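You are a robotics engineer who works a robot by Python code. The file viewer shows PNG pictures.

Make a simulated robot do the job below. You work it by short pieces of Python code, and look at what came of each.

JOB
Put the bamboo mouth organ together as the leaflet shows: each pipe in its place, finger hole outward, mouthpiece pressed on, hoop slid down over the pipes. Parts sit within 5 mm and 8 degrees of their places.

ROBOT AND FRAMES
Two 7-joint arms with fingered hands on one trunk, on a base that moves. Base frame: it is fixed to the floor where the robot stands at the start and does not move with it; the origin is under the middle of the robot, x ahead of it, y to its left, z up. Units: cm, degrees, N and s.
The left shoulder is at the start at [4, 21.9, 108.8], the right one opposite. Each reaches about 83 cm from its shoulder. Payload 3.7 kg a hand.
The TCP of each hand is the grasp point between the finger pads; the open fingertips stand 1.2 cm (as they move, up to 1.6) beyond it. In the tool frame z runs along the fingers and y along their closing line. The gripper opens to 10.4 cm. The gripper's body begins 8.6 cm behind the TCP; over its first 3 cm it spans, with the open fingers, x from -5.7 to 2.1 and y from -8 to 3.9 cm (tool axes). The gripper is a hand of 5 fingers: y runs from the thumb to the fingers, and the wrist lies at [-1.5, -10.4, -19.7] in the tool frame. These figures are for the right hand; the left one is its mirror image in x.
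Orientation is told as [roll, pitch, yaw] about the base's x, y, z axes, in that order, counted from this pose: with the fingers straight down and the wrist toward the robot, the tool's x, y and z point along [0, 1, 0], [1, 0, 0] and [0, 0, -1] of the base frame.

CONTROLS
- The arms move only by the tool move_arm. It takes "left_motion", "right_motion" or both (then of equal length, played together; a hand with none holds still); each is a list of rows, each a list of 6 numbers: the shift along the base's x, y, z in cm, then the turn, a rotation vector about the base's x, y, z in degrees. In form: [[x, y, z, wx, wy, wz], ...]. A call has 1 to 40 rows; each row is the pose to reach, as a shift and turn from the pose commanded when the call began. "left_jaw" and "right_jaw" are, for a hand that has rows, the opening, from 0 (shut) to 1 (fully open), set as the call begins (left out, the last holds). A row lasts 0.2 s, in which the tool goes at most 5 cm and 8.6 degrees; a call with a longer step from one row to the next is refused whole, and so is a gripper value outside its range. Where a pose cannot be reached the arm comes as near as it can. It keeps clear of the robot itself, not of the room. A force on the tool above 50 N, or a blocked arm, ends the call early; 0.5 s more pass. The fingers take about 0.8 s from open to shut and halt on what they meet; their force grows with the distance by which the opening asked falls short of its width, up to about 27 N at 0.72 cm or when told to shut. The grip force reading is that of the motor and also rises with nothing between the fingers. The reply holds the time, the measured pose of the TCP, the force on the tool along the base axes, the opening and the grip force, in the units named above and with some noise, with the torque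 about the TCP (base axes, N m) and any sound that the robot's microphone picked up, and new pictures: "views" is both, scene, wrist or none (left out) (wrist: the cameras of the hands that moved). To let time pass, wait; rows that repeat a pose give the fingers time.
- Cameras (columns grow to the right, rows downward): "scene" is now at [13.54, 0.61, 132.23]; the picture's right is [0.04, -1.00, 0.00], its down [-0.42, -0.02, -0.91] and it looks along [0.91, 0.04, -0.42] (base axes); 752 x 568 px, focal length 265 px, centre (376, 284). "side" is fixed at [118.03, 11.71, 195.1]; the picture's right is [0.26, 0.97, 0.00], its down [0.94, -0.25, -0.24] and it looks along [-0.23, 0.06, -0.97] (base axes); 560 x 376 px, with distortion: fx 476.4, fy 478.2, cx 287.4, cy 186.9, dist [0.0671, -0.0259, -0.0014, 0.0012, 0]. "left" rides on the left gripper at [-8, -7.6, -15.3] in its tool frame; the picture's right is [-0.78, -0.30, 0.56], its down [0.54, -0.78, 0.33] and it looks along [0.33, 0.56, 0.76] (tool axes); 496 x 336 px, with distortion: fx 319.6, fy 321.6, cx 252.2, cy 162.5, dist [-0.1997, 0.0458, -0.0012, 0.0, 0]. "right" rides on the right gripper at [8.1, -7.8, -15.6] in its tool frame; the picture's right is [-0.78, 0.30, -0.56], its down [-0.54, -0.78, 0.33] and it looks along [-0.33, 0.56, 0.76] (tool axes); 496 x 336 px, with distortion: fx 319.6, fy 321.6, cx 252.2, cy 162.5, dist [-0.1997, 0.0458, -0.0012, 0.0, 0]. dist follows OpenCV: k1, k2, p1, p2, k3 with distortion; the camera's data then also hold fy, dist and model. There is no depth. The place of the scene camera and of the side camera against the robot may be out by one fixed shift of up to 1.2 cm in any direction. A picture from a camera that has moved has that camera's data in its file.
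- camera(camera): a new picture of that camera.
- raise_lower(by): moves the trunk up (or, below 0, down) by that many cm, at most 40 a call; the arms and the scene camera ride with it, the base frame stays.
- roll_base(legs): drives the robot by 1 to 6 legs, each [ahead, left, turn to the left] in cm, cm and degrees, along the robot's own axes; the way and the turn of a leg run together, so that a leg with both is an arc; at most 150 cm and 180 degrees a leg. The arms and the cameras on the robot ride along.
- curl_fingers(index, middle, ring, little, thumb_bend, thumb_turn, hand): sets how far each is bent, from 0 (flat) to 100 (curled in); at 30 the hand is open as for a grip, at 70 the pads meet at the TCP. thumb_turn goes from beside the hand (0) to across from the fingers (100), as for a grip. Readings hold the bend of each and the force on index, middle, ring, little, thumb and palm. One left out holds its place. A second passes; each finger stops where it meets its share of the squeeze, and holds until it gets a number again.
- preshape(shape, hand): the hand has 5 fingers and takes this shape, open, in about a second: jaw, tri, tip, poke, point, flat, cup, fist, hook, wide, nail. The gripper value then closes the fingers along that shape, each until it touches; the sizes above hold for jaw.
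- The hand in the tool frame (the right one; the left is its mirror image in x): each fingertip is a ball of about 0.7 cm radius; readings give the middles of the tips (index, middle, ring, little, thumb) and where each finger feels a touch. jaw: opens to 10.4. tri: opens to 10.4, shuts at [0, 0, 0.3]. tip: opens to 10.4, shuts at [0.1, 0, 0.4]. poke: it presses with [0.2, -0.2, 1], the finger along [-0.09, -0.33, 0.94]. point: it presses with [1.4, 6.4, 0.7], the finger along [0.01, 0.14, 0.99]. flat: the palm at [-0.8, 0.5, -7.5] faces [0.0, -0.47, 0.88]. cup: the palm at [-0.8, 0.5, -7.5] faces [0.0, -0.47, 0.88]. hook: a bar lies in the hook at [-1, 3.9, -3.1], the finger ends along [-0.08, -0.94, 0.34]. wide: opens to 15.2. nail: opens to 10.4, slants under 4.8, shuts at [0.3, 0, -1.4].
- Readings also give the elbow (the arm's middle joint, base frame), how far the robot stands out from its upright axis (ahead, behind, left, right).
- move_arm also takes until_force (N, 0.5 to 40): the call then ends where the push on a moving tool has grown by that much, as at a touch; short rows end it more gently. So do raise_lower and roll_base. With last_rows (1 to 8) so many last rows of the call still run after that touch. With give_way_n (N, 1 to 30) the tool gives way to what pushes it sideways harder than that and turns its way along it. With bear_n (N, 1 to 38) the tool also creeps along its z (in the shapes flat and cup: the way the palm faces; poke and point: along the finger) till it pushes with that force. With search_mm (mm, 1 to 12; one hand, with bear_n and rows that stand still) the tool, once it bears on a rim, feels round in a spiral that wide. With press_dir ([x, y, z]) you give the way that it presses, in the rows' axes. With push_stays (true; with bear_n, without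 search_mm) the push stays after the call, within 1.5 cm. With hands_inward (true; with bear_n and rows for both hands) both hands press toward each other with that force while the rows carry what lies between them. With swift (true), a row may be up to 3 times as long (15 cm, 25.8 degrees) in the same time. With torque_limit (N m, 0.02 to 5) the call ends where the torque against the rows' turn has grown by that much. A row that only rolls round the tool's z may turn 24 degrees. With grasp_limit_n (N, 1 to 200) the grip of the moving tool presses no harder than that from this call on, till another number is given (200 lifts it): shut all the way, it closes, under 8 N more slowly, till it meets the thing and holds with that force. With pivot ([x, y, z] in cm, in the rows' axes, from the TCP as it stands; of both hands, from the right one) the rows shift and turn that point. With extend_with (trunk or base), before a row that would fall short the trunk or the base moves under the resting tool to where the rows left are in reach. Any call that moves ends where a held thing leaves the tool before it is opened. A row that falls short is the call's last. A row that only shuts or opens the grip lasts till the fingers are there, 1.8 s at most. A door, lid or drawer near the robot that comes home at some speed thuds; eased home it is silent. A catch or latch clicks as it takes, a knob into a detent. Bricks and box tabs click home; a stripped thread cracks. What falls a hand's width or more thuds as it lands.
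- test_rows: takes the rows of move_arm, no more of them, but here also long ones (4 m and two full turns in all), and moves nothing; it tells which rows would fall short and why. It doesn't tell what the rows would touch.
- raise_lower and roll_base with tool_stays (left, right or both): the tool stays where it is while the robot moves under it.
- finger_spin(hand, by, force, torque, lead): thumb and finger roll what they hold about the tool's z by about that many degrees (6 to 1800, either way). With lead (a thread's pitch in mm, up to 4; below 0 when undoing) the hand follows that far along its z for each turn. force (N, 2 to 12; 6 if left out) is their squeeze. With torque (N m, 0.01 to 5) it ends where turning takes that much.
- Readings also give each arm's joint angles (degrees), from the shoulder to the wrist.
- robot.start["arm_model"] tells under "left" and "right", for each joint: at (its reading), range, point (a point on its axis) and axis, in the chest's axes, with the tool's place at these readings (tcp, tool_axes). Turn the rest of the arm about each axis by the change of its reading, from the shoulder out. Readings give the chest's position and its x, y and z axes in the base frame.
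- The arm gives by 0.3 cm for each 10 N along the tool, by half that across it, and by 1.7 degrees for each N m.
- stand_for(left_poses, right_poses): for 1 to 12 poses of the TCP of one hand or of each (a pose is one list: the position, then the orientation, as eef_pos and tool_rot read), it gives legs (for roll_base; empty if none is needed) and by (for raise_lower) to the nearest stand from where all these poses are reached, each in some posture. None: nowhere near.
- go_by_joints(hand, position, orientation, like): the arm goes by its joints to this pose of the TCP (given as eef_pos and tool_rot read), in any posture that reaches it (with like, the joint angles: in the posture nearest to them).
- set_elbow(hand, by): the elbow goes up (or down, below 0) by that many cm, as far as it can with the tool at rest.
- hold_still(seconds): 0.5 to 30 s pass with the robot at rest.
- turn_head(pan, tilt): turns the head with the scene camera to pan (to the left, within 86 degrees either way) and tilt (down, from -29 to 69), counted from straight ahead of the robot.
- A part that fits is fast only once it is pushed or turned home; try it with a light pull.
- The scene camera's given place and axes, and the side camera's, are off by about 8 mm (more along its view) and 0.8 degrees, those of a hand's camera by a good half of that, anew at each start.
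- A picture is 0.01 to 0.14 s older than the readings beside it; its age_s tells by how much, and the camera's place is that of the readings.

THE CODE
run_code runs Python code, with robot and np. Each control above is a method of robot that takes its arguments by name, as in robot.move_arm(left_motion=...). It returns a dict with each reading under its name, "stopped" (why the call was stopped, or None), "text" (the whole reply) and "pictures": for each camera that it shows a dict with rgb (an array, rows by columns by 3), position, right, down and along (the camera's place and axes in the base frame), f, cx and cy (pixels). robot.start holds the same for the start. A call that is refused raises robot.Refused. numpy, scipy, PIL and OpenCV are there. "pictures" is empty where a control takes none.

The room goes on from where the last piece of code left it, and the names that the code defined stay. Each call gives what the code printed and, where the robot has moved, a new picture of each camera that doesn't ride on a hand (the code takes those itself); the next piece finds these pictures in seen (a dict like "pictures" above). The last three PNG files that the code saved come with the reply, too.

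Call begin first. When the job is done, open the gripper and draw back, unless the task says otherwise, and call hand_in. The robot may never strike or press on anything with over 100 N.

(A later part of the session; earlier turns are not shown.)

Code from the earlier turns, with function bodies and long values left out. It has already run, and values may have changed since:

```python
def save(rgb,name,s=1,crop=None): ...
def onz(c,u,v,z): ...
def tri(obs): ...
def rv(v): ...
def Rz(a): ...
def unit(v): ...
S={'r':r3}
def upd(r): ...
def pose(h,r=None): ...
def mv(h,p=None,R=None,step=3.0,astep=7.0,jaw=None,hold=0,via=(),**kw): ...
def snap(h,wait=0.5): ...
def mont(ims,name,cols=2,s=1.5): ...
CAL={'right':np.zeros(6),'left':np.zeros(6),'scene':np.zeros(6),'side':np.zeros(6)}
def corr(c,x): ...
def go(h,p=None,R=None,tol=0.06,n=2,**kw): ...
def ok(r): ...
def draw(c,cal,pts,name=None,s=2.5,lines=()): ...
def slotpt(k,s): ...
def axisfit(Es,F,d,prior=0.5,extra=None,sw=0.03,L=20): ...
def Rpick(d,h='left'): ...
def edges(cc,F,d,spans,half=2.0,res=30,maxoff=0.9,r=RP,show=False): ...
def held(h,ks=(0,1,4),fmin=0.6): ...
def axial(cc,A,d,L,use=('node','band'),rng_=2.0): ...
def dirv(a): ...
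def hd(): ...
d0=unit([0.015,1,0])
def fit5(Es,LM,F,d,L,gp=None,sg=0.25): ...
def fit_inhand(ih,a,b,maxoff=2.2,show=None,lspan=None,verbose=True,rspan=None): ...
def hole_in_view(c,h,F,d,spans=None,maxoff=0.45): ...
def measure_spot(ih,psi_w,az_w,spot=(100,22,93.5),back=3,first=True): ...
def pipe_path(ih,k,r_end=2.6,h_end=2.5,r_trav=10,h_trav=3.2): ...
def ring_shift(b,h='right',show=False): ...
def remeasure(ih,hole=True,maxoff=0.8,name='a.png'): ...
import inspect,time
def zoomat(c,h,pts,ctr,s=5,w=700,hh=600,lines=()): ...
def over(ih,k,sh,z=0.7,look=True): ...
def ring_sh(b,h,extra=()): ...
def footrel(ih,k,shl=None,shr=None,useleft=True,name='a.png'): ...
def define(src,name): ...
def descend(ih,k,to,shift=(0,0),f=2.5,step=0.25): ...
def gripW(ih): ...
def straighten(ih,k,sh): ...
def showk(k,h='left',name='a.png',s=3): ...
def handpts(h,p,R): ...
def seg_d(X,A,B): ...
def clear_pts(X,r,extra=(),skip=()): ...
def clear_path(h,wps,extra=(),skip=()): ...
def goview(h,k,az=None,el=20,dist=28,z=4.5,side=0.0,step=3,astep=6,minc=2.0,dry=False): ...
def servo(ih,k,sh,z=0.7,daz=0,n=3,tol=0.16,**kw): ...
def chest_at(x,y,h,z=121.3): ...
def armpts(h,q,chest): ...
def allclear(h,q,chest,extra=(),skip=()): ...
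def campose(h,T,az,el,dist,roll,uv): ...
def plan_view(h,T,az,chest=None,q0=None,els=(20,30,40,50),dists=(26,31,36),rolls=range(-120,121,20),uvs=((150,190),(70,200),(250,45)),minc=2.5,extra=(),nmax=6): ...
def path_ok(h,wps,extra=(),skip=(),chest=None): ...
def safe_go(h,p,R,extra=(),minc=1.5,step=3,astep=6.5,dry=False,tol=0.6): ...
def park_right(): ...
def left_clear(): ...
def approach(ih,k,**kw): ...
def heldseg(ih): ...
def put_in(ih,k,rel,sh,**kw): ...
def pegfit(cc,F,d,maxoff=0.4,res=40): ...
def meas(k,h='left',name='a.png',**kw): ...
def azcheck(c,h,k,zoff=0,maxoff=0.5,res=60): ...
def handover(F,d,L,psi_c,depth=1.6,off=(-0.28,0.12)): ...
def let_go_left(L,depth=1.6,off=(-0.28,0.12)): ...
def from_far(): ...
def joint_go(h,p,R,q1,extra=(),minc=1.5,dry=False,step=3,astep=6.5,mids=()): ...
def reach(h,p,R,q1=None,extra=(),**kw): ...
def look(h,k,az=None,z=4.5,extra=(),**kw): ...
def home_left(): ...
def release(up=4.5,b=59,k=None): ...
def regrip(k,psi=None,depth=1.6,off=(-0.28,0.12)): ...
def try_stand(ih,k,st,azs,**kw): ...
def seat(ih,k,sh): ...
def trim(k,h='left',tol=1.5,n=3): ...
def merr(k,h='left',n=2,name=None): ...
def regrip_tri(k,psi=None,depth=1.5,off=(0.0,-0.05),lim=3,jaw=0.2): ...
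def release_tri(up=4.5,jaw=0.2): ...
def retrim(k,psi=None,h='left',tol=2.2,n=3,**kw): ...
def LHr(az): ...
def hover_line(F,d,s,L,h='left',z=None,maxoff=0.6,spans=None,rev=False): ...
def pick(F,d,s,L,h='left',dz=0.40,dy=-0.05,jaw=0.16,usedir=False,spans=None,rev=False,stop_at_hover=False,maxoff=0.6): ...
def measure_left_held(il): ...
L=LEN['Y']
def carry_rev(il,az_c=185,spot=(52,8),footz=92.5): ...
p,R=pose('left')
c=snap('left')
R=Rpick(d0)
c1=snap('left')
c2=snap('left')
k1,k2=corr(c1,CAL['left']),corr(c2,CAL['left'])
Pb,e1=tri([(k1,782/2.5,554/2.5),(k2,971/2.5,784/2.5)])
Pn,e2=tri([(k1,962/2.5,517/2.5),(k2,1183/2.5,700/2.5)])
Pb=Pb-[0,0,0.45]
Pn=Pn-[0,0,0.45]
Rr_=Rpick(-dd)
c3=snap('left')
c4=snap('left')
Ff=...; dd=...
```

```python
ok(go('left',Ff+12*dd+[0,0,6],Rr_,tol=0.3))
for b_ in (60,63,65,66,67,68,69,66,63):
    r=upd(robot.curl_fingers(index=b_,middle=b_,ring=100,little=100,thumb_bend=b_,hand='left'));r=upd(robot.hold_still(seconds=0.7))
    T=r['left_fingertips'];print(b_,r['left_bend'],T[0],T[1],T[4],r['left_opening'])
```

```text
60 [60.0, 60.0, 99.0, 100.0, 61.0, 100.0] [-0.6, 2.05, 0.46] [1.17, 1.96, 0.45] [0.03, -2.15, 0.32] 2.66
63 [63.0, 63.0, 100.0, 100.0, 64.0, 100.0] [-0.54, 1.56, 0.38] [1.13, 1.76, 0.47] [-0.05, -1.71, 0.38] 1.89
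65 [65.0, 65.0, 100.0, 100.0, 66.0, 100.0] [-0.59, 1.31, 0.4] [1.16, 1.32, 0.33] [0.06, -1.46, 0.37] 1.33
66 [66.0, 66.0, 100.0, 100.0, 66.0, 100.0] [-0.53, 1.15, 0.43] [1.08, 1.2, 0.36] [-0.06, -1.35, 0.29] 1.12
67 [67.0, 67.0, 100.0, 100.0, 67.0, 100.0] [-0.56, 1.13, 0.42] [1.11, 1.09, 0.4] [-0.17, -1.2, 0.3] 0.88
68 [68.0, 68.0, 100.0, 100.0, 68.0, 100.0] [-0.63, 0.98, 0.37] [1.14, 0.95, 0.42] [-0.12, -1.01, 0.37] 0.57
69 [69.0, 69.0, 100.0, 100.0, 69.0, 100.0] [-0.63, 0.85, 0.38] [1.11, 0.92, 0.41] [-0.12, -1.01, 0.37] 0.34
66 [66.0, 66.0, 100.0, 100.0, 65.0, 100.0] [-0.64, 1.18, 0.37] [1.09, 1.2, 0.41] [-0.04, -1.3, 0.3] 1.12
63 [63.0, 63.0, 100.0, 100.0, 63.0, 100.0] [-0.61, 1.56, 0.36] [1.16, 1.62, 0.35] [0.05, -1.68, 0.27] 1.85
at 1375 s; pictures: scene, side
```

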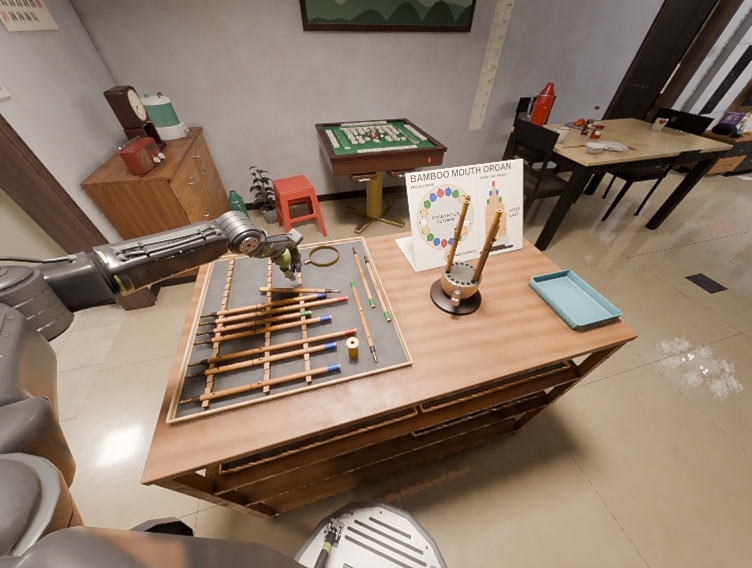

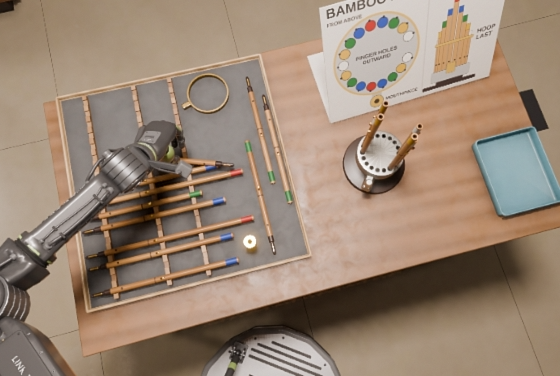

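```python
src=inspect.getsource(pick)
src=src.replace("    ok(go(h,pk+[0,0,3.2],R,jaw=jaw,via=","    upd(robot.curl_fingers(index=bo,middle=bo,ring=100,little=100,thumb_bend=bo,hand=h))\n    ok(go(h,pk+[0,0,3.2],R,via=")
src=src.replace("jaw=0.16,","bo=63.5,bc=68,keepz=False,")
src=src.replace("    upd(robot.move_arm(**{h+'_motion':[[0,0,0,0,0,0]]*3,h+'_jaw':0.05},grasp_limit_n=5))\n","    upd(robot.curl_fingers(index=bc,middle=bc,thumb_bend=bc,hand=h))\n")
src=src.replace("dy=-0.05","dy=0.0")
src=src.replace("    if usedir: d=d2","    if keepz: print('kept axis; hover says',F2+sm*d2-(F+sm*d))\n    elif usedir: d=d2")
src=src.replace("spans=spans,rev=rev,maxoff=maxoff)","spans=spans,rev=rev,maxoff=maxoff,z=(F+(s-4)*d)[2] if keepz else None)")
define(src,'pick')
il=pick(Ff,dd,12,L,rev=True,keepz=True,dz=0.36)
```

```text
hover: lateral [0.05 0.05] w [0.61 0.62] axial -0.06 {'collar': -0.07} dir [-0.33 -0.94  0.  ]
kept axis; hover says [ 0.04  0.03 -0.06]
at [-0.   -0.09  0.13] [0.0, 0.0, 0.1, 0.0, 0.0, 0.0] 1.85
1387.2 z 85.94 F [-0.39  0.09  0.85] ff [0.1, 0.5, 0.0, 0.1, 0.0, 0.0] tipz [0.43 0.44 0.27] tipy [ 0.96  0.91 -1.14] touchz [ nan 0.83  nan] ang [nan 45. nan] o 0.63
Traceback (most recent call last):
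  File "code171", line 9, in <module>
    il=pick(Ff,dd,12,L,rev=True,keepz=True,dz=0.36)
RuntimeError: no grip
at 1387 s; pictures: scene, side
```

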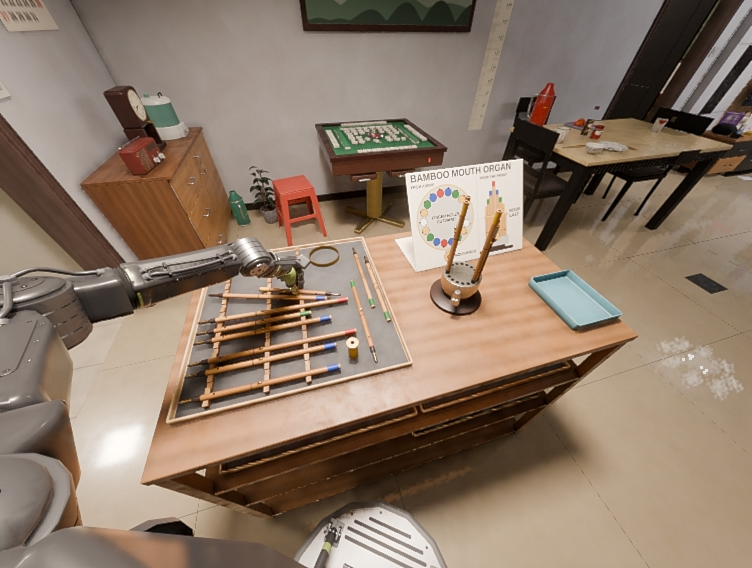

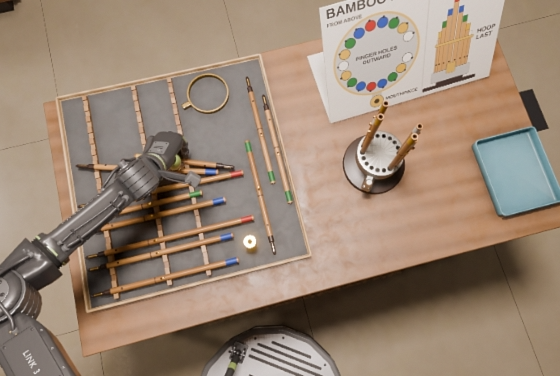

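```python
upd(robot.curl_fingers(index=63,middle=63,thumb_bend=63,hand='left'))
p,R=pose('left');ok(mv('left',p+[0,0,6],R,step=0.8))
R=Rpick(d0)
ok(go('left',[80,-19,99],R,tol=0.2));c1=snap('left',1.5)
ok(go('left',[80,-33,99],R,tol=0.2));c2=snap('left')
mont([c1['rgb'],c2['rgb']],'a.png',1,2.5)
```

```text
at 1398 s; pictures: scene, side, a.png
```

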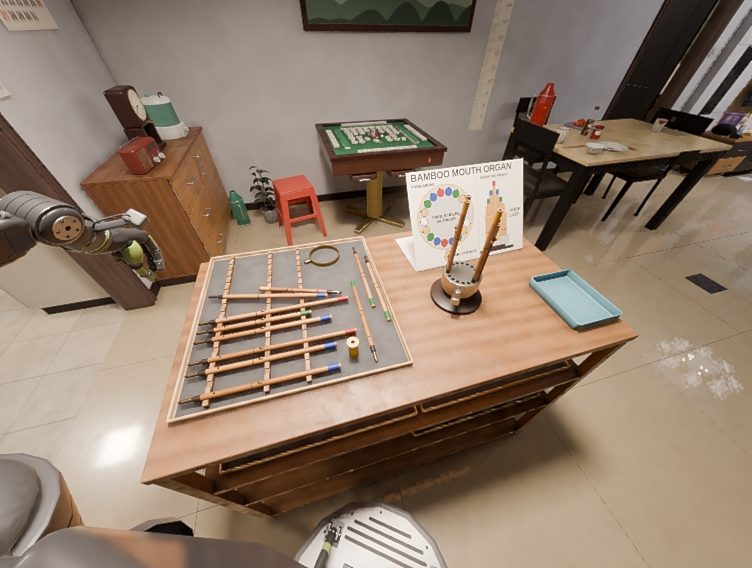

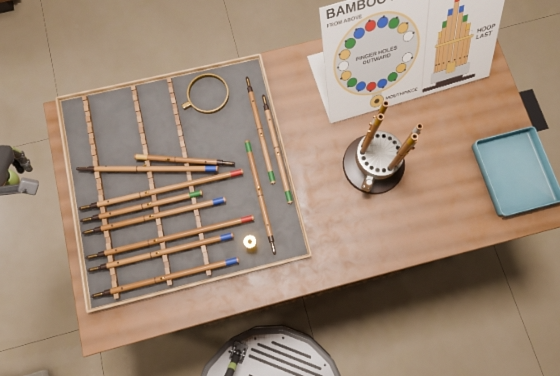

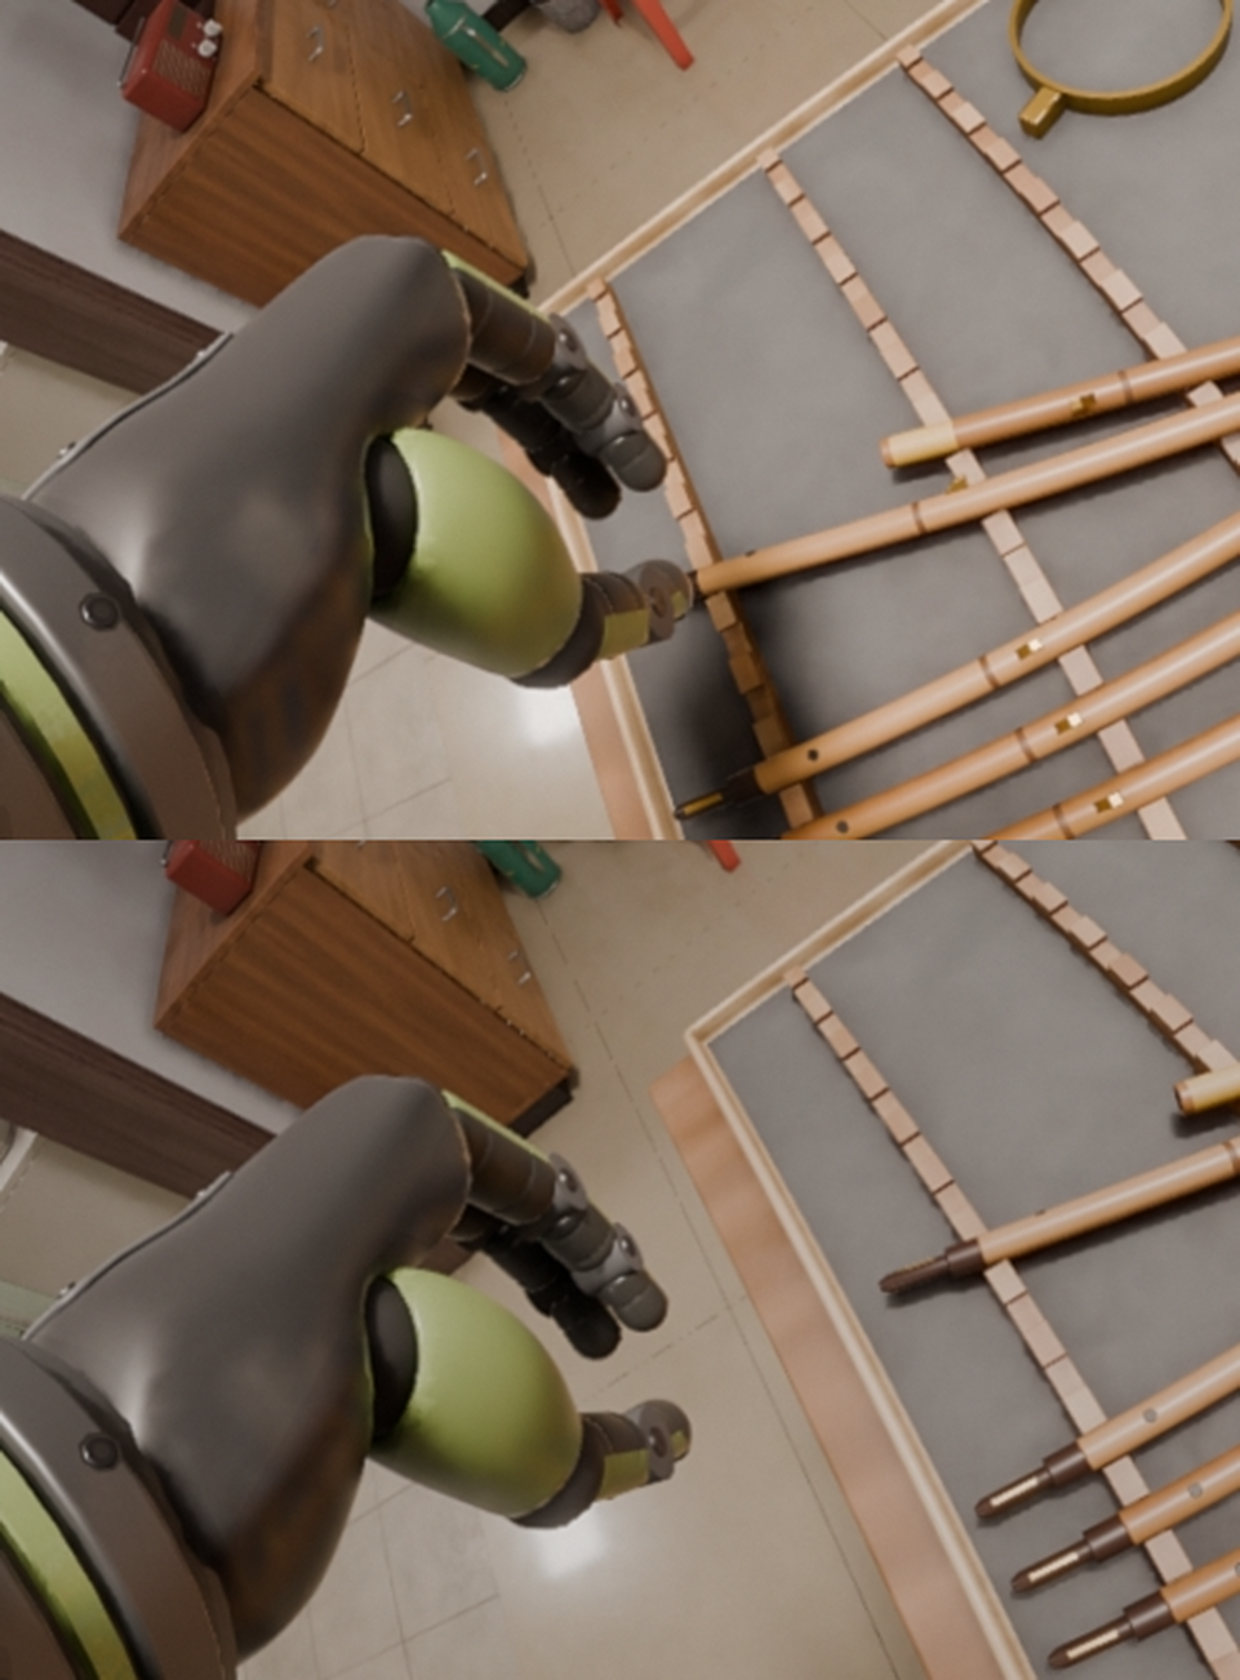

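```python
ok(go('left',[82,-8,93],Rz(-12)@R,tol=0.2));c3=snap('left')
ok(go('left',[72,-6,93],Rz(-12)@R,tol=0.2));c4=snap('left')
ok(go('left',[87,-10,93],Rz(-12)@R,tol=0.2));c5=snap('left')
mont([c3['rgb'],c4['rgb']],'a.png',1,2.5)
```

```text
at 1409 s; pictures: scene, side, a.png
```

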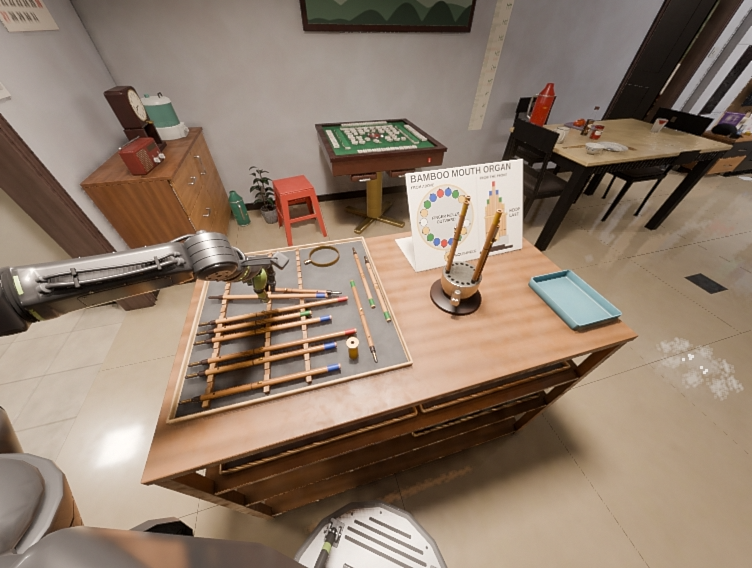

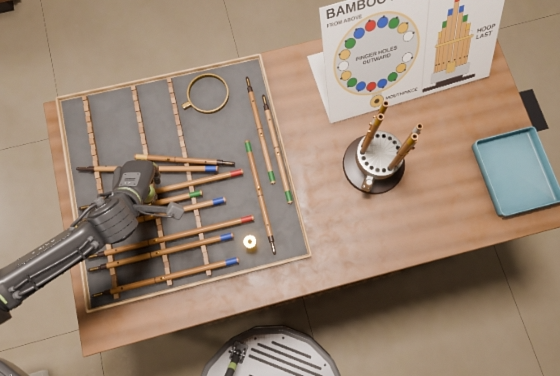

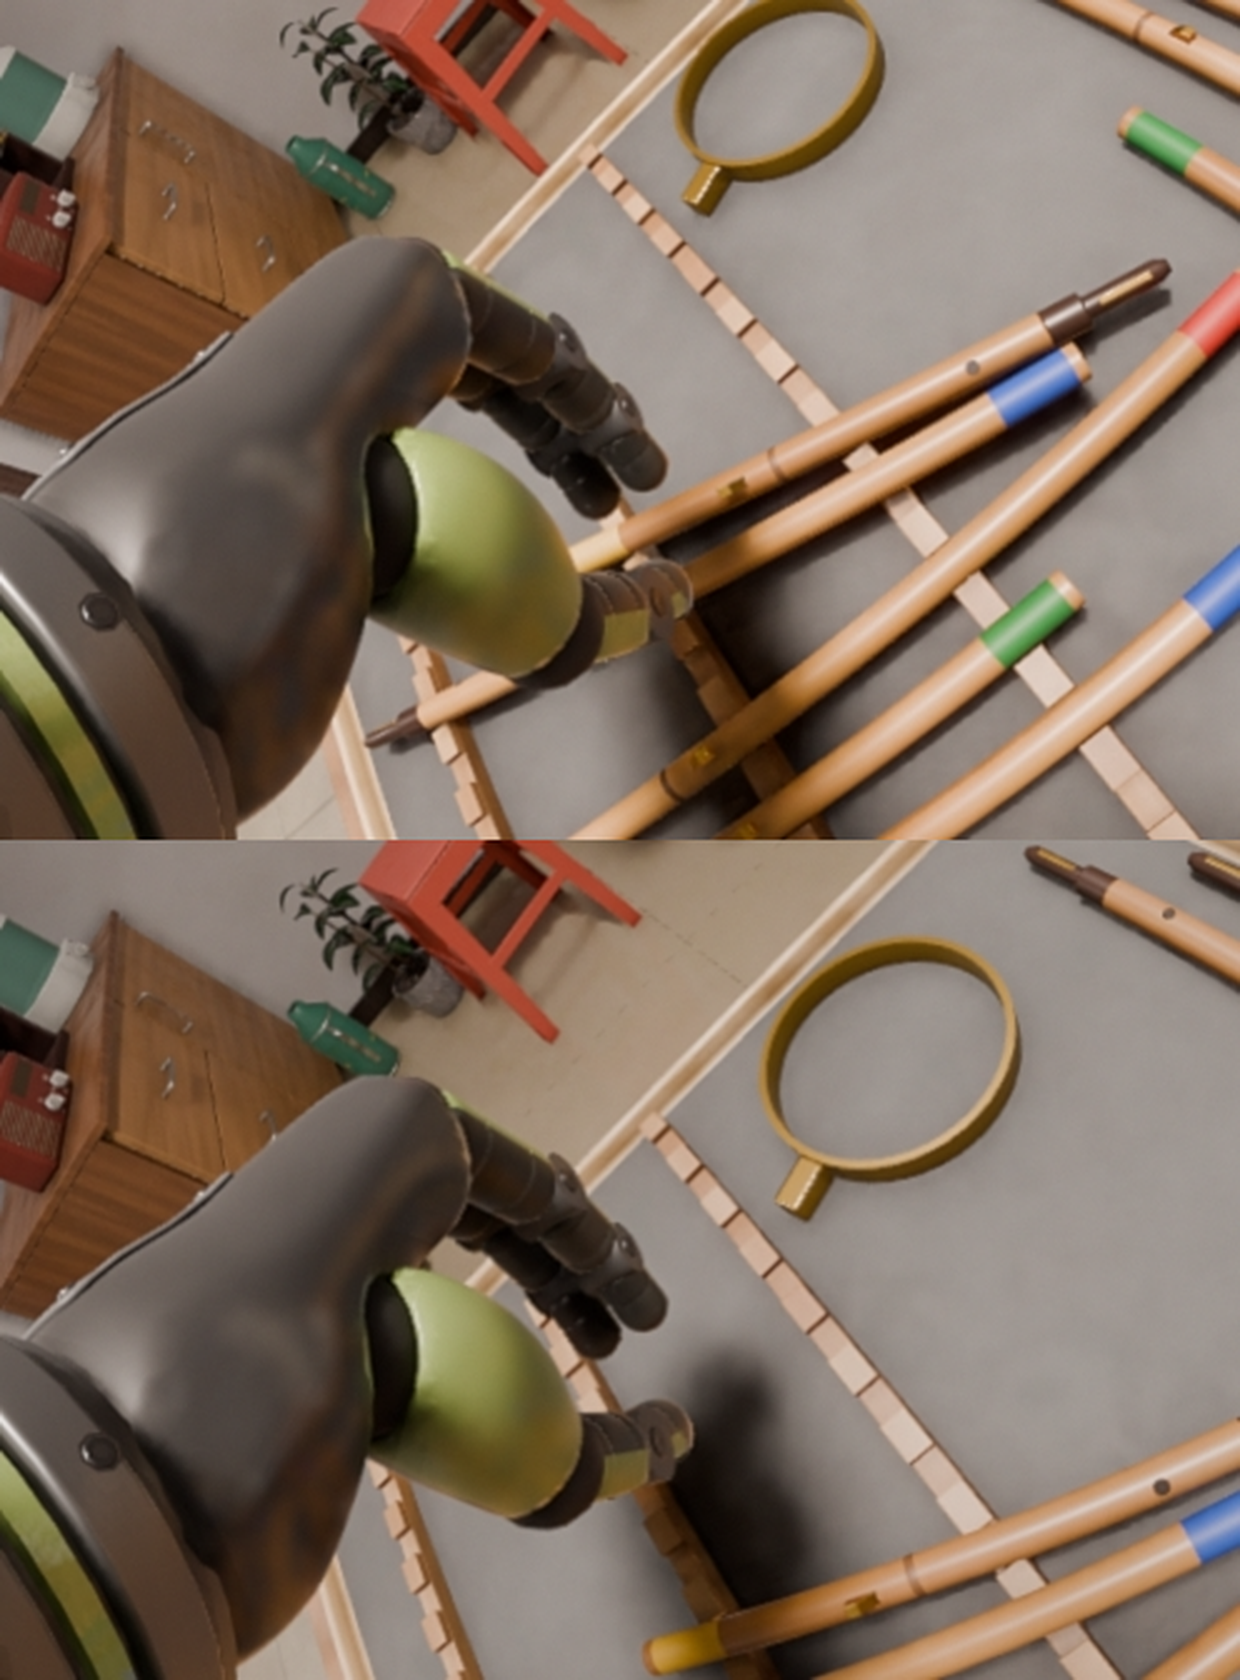

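```python
def fitpipe(F,d,L,views,h='left',ax=None,use=('node','band'),mos=(0.8,0.3)):
    for mo in mos:
        Es=[edges(corr(c_,CAL[h]),F,d,sp,maxoff=mo,show=True) for c_,sp in views];Es=[E for E in Es if E]
        F,d,e=axisfit(Es,F,d,prior=2,sw=0.3,L=L);o=axial(corr(ax or views[0][0],CAL[h]),F,d,L,rng_=1.0,use=use);F=F+o[0]*d
    print(F,np.round(d,3),np.round(e,1),o[2]);return F,d
k3,k4=corr(c3,CAL['left']),corr(c4,CAL['left']);k1=corr(c1,CAL['left']);k2=corr(c2,CAL['left'])
A=onz(k3,1168/2.5,268/2.5,84.7);B=onz(k3,775/2.5,465/2.5,84.9);dY=unit(B-A);dY[2]=0
FY,dY=fitpipe(A,dY,23.9,[(c3,[(4.6,19)]),(c4,[(6,23)]),(c5,[(4.6,15)]),(c1,[(11,23)])])
A=onz(k2,882/2.5,446/2.5,84.7);B=onz(k3,1085/2.5,360/2.5,84.7);dB=unit(B-A);print(A,B,np.linalg.norm(B-A))
FB,dB=fitpipe(A,dB,33.3,[(c1,[(5.5,24)]),(c3,[(19,30)]),(c4,[(21,30)]),(c2,[(4.6,14)]),(c5,[(23,30)])],ax=c1,use=('node',))
for s_ in (10,12,14,18,23.9):
    v=FY+s_*dY-FB;print(s_,FY+s_*dY,'B s',round(v@dB,1),'dist',round(np.linalg.norm(v-(v@dB)*dB),2))
```

```text
[83.19  7.92 84.52] [-0.32 -0.95 -0.  ] [ 1.6  1.   0.  -0.9 -0.4  0.  -1.1 -1.8 -0.3  1.2  0.3  0.1] {'node': 0.0, 'band': 0.08}
[ 75.35 -28.4   84.7 ] [83.64  3.81 84.7 ] 33.26173991485417
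[ 74.87 -28.57  83.74] [0.26 0.96 0.04] [ 0.9 -0.8 -0.   0.8 -1.   0.1  0.   0.5 -0.  -0.8 -1.3  0.   1.3 -0.   0.1] {'node': 0.0}
10 [79.97 -1.55 84.48] B s 27.4 dist 2.09
12 [79.33 -3.44 84.48] B s 25.4 dist 2.21
14 [78.69 -5.34 84.47] B s 23.4 dist 2.34
18 [77.4  -9.13 84.45] B s 19.4 dist 2.6
23.9 [ 75.5  -14.71  84.43] B s 13.6 dist 2.99
at 1409 s; pictures: none, as the robot has not moved
```

```python
def fine(h,p,R,tol=0.05,n=6):
    for i in range(n):
        pc,Rc=pose(h);e=p-pc
        if abs(e@R[:,2])<tol and abs(e@R[:,1])<2*tol: break
        mv(h,pc+e*0.8,R if i==0 else Rc,hold=1)
    return pose(h)[0]-p
def feel(h='left',n=4):
    T=[];Fz=[];ff=[]
    for i in range(n):
        r=upd(robot.hold_still(seconds=0.5));tc=r.get(h+'_touch') or [None]*5
        T.append([tc[j] if tc[j] is not None else [np.nan]*3 for j in (0,1,4)]);Fz.append(r[h+'_mean force'][2]);ff.append([r[h+'_finger forces'][j] for j in (0,1,4)])
    import warnings
    with warnings.catch_warnings():
        warnings.simplefilter('ignore');T=np.nanmean(T,0)
    ft=np.array(r[h+'_fingertips'])[[0,1,4]];dz=T[:,2]-ft[:,2];ff=np.mean(ff,0)
    print('  t',r['t'],'z',r[h+'_eef_pos'][2],'Fz %.2f'%np.mean(Fz),'ff',np.round(ff,1),'tipz',ft[:,2],'touchz',T[:,2],'dz',dz,'y',T[:,1],'b',[r[h+'_bend'][j] for j in (0,1,4)])
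    return dz,ff,T
def curl3(b,h='left'): return upd(robot.curl_fingers(index=b,middle=b,ring=100,little=100,thumb_bend=b,hand=h))
def lower_on(pk,R,dz=0.30,dy=0.0,bo=63.5,h='left'):
    curl3(bo);pt=pk-R[:,2]*dz+R[:,1]*dy
    ok(go(h,pt-2.0*R[:,2],R,tol=0.06,via=[(pt-6*R[:,2],R)] if pose(h)[0][2]>pk[2]+6 else []))
    r=mv(h,pt,R,step=0.3,until_force=3,hold=1)
    if r['stopped']: raise RuntimeError('touch on the way down')
    print('at',fine(h,pt,R),S['r'][h+'_finger forces']);return pt
RB=Rpick(dB);pk=FB+9*dB;print(pk)
pt=lower_on(pk,RB)
curl3(66.6);feel()
save(snap('left')['rgb'],'a.png',1.5)
```

```text
[ 77.2  -19.88  84.05]
at [ 0.04  0.13 -0.03] [0.0, 0.1, 0.1, 0.0, 0.1, 0.0]
  t 1418.0 z 84.32 Fz 0.07 ff [0.1 0.  0. ] tipz [0.39 0.35 0.3 ] touchz [nan nan nan] dz [nan nan nan] y [nan nan nan] b [66.0, 65.0, 66.0]
at 1419 s; pictures: scene, side, a.png
```

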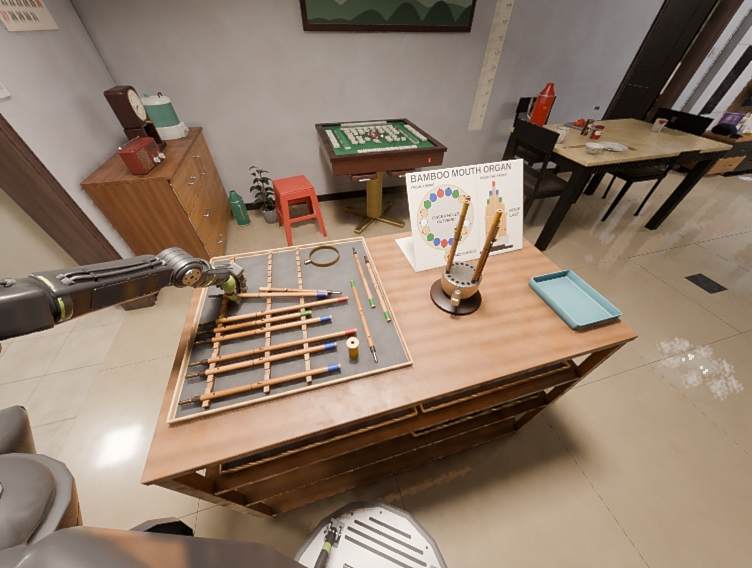

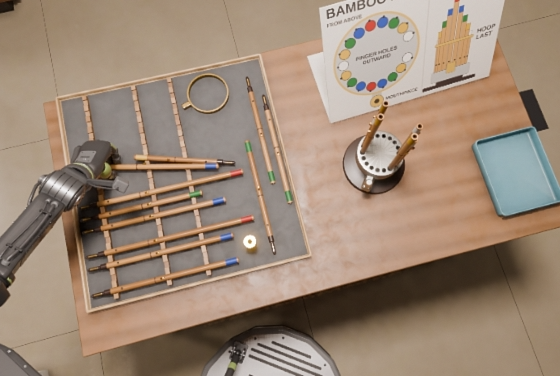

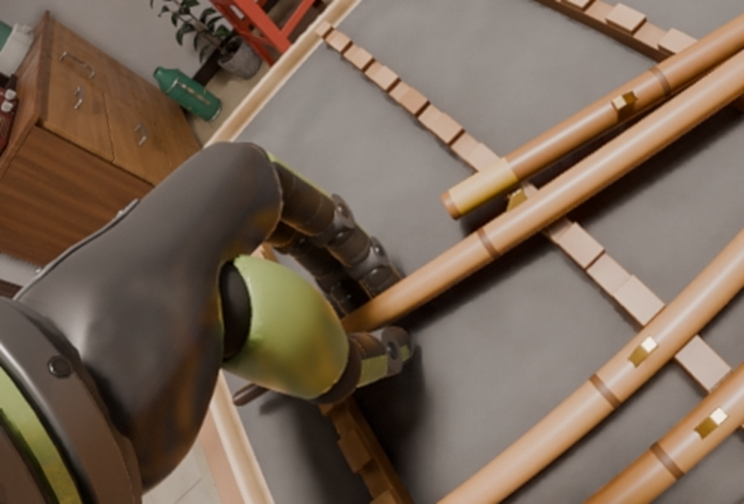

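```python
def inhand_line(s=None,rev=False,span=(1.8,9),maxoff=0.8):
    c=snap('left');p,R=c['tcp'];cc=corr(c,CAL['left']);d=-R[:,0];F=p+R@[0,-0.05,0.35]
    E=edges(cc,F,d,[span],maxoff=maxoff,show=True);at=E['off'][0]-(E['off'][1]-E['off'][0])*E['sa']/(E['sb']-E['sa'])
    v=F-cc['position'];v=unit(v-(v@d)*d);n=R.T@np.cross(d,v)
    print('offset at grip %.2f along'%at,n,'slope %.1f deg'%np.degrees((E['off'][1]-E['off'][0])/(E['sb']-E['sa'])),'w',E['w']);return at,n,E
at,n,E=inhand_line()
print(S['r']['left_fingertips'])
for c_,sp in ((c1,[(5.5,24)]),(c3,[(19,30)]),(c4,[(21,30)]),(c2,[(4.6,14)]),(c5,[(23,30)])):
    E=edges(corr(c_,CAL['left']),FB,dB,sp,maxoff=0.8);print(np.round(E['off'],2),E['w'],corr(c_,CAL['left'])['position'])
```

```text
offset at grip 0.69 along [ 0.    0.89 -0.45] slope 0.0 deg w [0.65 0.66]
[[-0.55, 1.2, 0.39], [1.03, 1.29, 0.35], [2.52, -1.02, -6.25], [3.61, -0.92, -6.75], [0.07, -1.25, 0.3]]
[ 0.04 -0.04] [0.62 0.64] [ 88.85 -11.3  115.41]
[ 0.03 -0.03] [0.65 0.67] [ 92.15  -2.19 109.31]
[0.   0.02] [0.63 0.62] [ 82.24  -0.09 109.31]
[-0.04 -0.06] [0.65 0.64] [ 88.8  -25.19 115.49]
[ 0.06 -0.  ] [0.66 0.66] [ 97.28  -3.87 109.23]
at 1419 s; pictures: scene, side
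```

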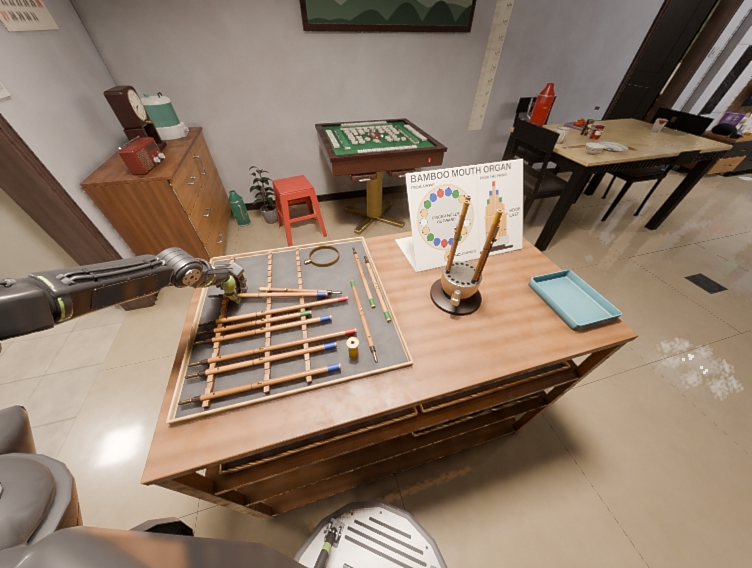

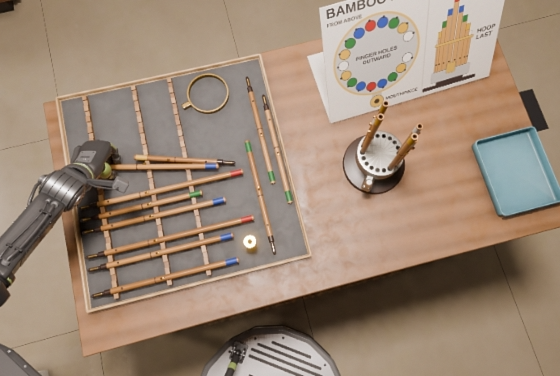

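```python
curl3(63.5)
p,R=pose('left');RB=Rpick(unit(dB*[1,1,0]));pt=p+[0,0,0.68]+0.1*RB[:,1]
go('left',pt,RB,tol=0.05);print(fine('left',pt,RB))
inhand_line()
curl3(67.2);feel();inhand_line();
save(snap('left')['rgb'],'a.png',1.5)
```

```text
[ 0.03 -0.18  0.04]
offset at grip -0.11 along [-0.    0.89 -0.45] slope 1.6 deg w [0.63 0.65]
  t 1425.5 z 85.07 Fz 0.76 ff [1.3 0.2 2.8] tipz [0.43 0.36 0.42] touchz [0.48 0.5  0.59] dz [0.05 0.14 0.17] y [ 0.61  0.48 -0.73] b [65.0, 66.0, 68.0]
offset at grip 0.09 along [ 0.    0.89 -0.45] slope 3.6 deg w [0.63 0.64]
at 1427 s; pictures: scene, side, a.png
```

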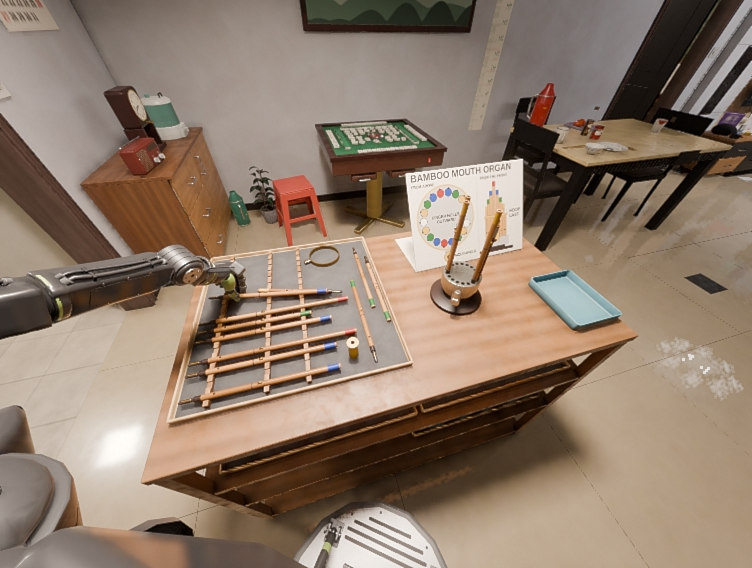

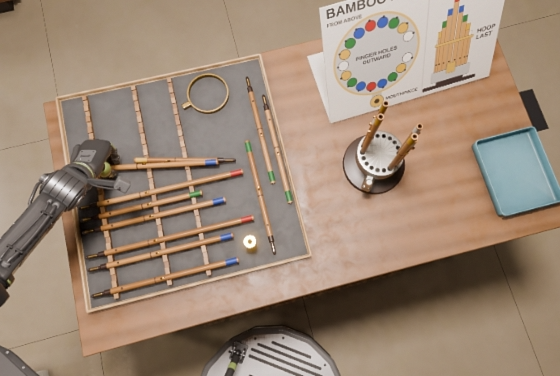

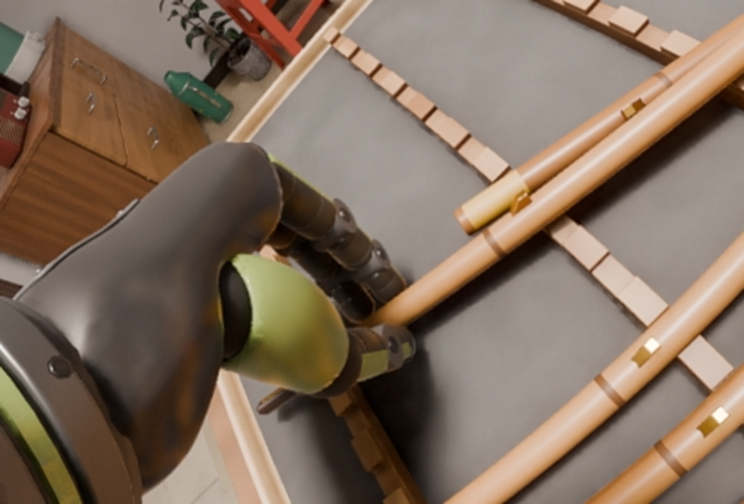

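```python
curl3(63.5)
p,R=pose('left');pt=p+[0,0,-0.25]
mv('left',pt,R,hold=1);print(fine('left',pt,R))
inhand_line()
curl3(67.6);feel();inhand_line();
save(snap('left')['rgb'],'a.png',1.5)
```

```text
[-0.03 -0.02  0.04]
offset at grip -0.03 along [ 0.    0.89 -0.46] slope 1.4 deg w [0.65 0.66]
  t 1433.9 z 84.8 Fz 0.68 ff [0.9 0.7 2.4] tipz [0.43 0.42 0.35] touchz [0.41 0.39 0.41] dz [-0.02 -0.03  0.06] y [ 0.65  0.51 -0.68] b [67.0, 67.0, 68.0]
offset at grip 0.28 along [ 0.    0.89 -0.45] slope 3.0 deg w [0.64 0.64]
at 1435 s; pictures: scene, side, a.png
```

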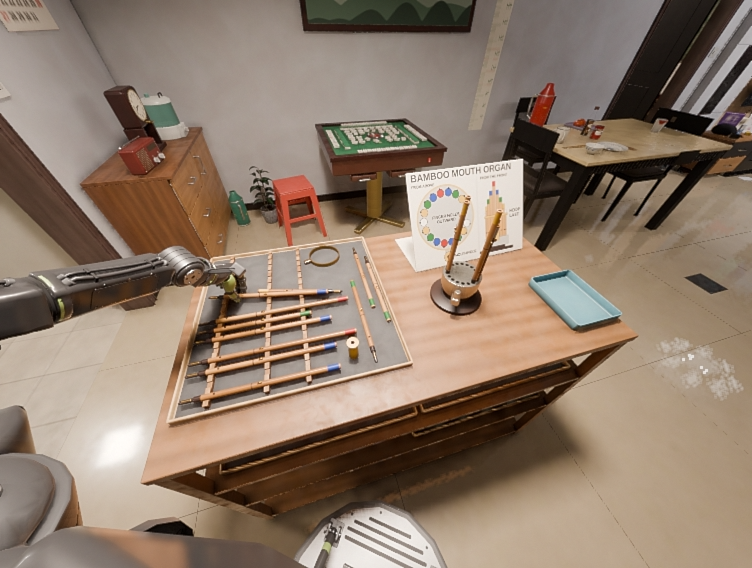

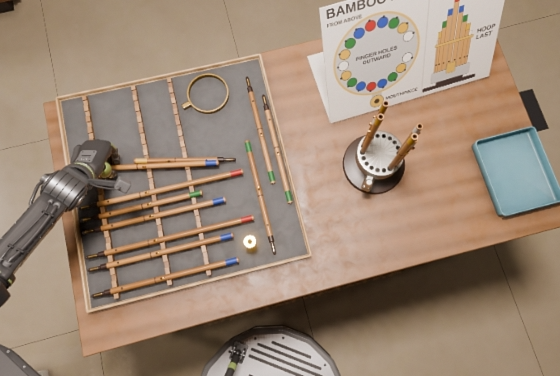

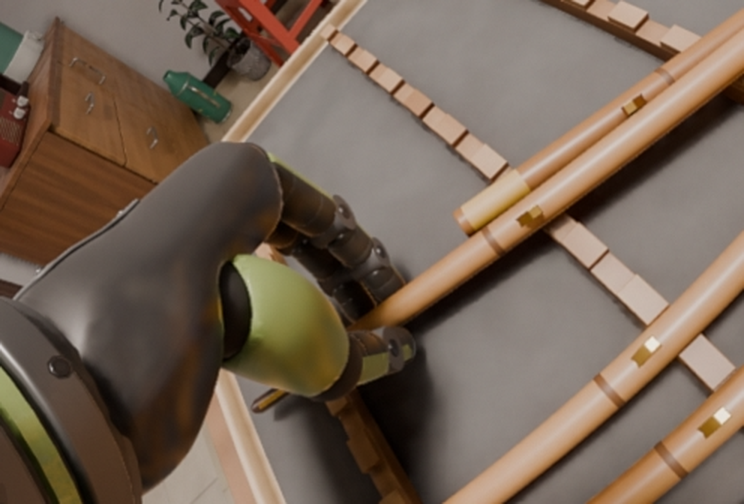

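```python
curl3(68.7);feel(n=2)
p,R=pose('left');ok(mv('left',p+[0,0,1.3],R,step=0.3));feel(n=2);at,n,E=inhand_line()
if held('left'):
    Rn=Rpick(dirv(86.0));pn=slotpt(8,9.2)+[0,0,1.8]
    ok(mv('left',pn,Rn,step=0.5,astep=1.2,hold=1));feel(n=2);inhand_line()
save(snap('left')['rgb'],'a.png',1.5)
```

```text
t 1436.8 z 84.81 Fz 0.45 ff [1.5 2.  4.5] tipz [0.6  0.48 0.18] touchz [0.42 0.36 0.38] dz [-0.18 -0.11  0.2 ] y [ 0.55  0.5  -0.67] b [66.0, 67.0, 68.0]
  t 1439.1 z 86.0 Fz -0.43 ff [1.6 2.2 4. ] tipz [0.6  0.48 0.36] touchz [0.42 0.4  0.4 ] dz [-0.18 -0.08  0.04] y [ 0.58  0.54 -0.57] b [65.0, 67.0, 68.0]
offset at grip 0.27 along [-0.    0.89 -0.46] slope 0.5 deg w [0.61 0.61]
  t 1443.2 z 86.12 Fz -0.07 ff [2.1 1.8 3.9] tipz [0.6  0.48 0.36] touchz [0.38 0.35 0.41] dz [-0.22 -0.13  0.05] y [ 0.62  0.48 -0.59] b [65.0, 67.0, 68.0]
offset at grip 0.31 along [-0.    0.89 -0.45] slope 3.3 deg w [0.61 0.62]
at 1444 s; pictures: scene, side, a.png
```

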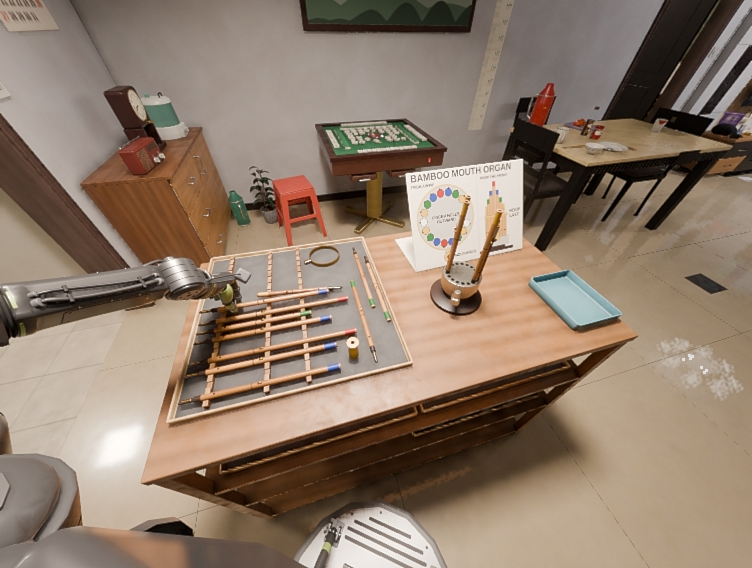

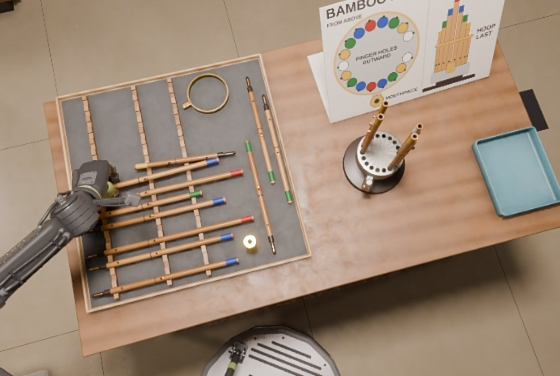

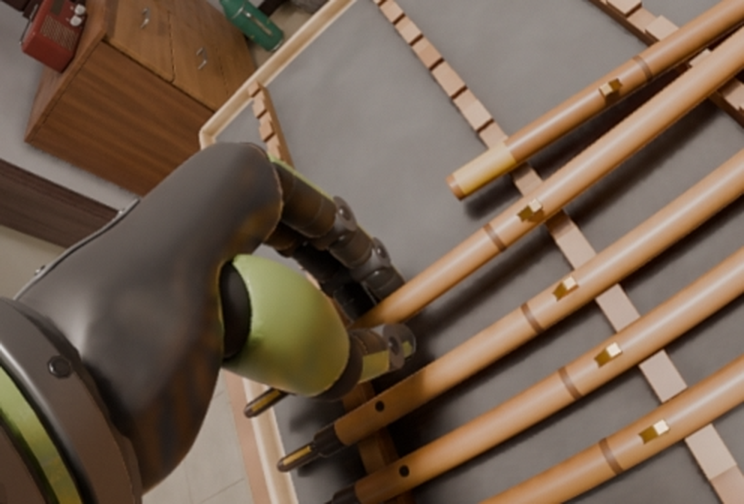

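```python
p,R=pose('left');ok(mv('left',p+[0,0,-0.5],Rz(-5)@R,step=0.2,astep=0.8,hold=1));feel(n=2);at,n,E=inhand_line(span=(1.8,14),maxoff=1.5)
c=snap('left');print(slotpt(8,26)); im=draw(c,CAL['left'],[slotpt(j,s_) for j in (7,8,9) for s_ in (12,17,22,26)],None,1.8);save(im,'a.png')
```

```text
t 1446.9 z 85.59 Fz -0.17 ff [2.2 1.7 3.9] tipz [0.6  0.48 0.34] touchz [0.43 0.41 0.42] dz [-0.16 -0.07  0.08] y [ 0.76  0.46 -0.62] b [65.0, 67.0, 68.0]
offset at grip 0.28 along [-0.    0.89 -0.45] slope 4.7 deg w [0.62 0.61]
[82.36 -3.48 84.2 ]
at 1448 s; pictures: scene, side, a.png
```

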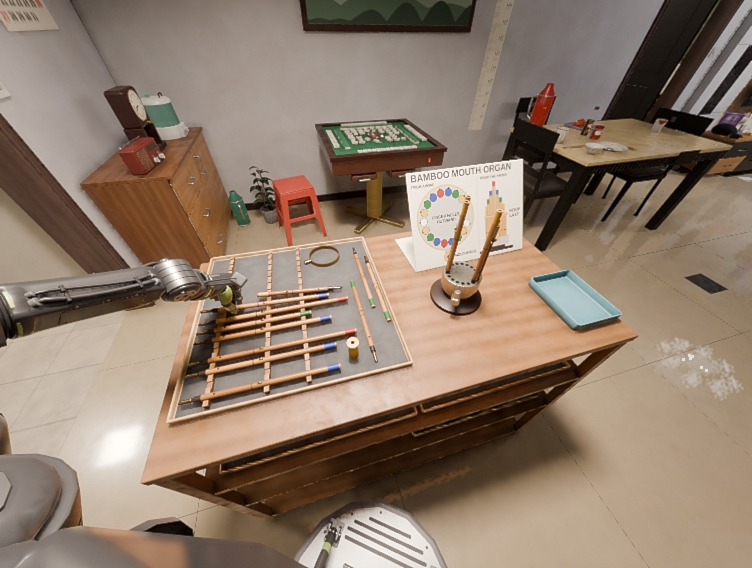

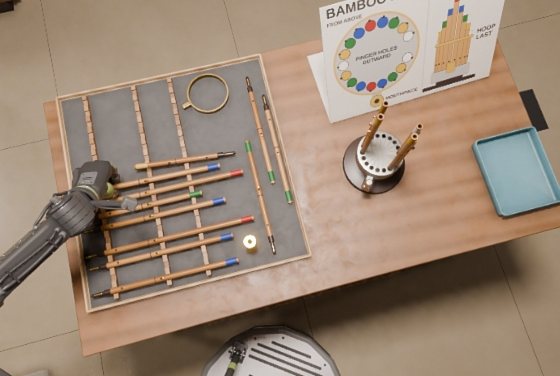

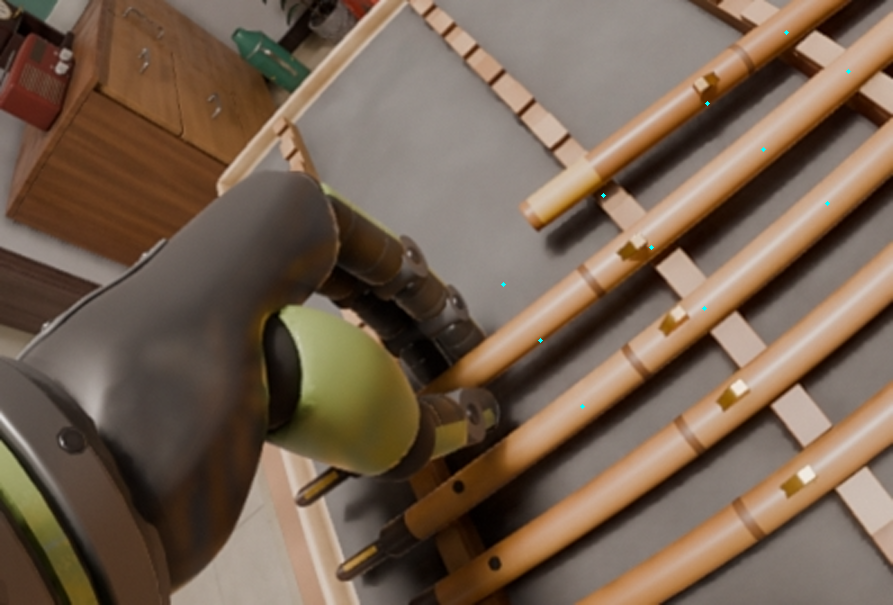

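```python
p,R=pose('left');r=mv('left',np.array([p[0],p[1],84.6]),Rz(3)@R,step=0.2,astep=0.8,hold=1,until_force=2.5)
curl3(63.5)
p,R=pose('left');ok(mv('left',p+[0,0,4],R,step=0.6))
R=Rpick(d0)
ok(go('left',[80,-12,91],R,tol=0.1));c3=snap('left')
ok(go('left',[71,-12,92],R,tol=0.1));c4=snap('left')
mont([draw(c_,CAL['left'],[slotpt(j,s_) for j in (6,7,8,9) for s_ in (12,17,22,26,30)],None,1.5) for c_ in (c3,c4)],'a.png',2,1)
```

```text
at 1459 s; pictures: scene, side, a.png
```

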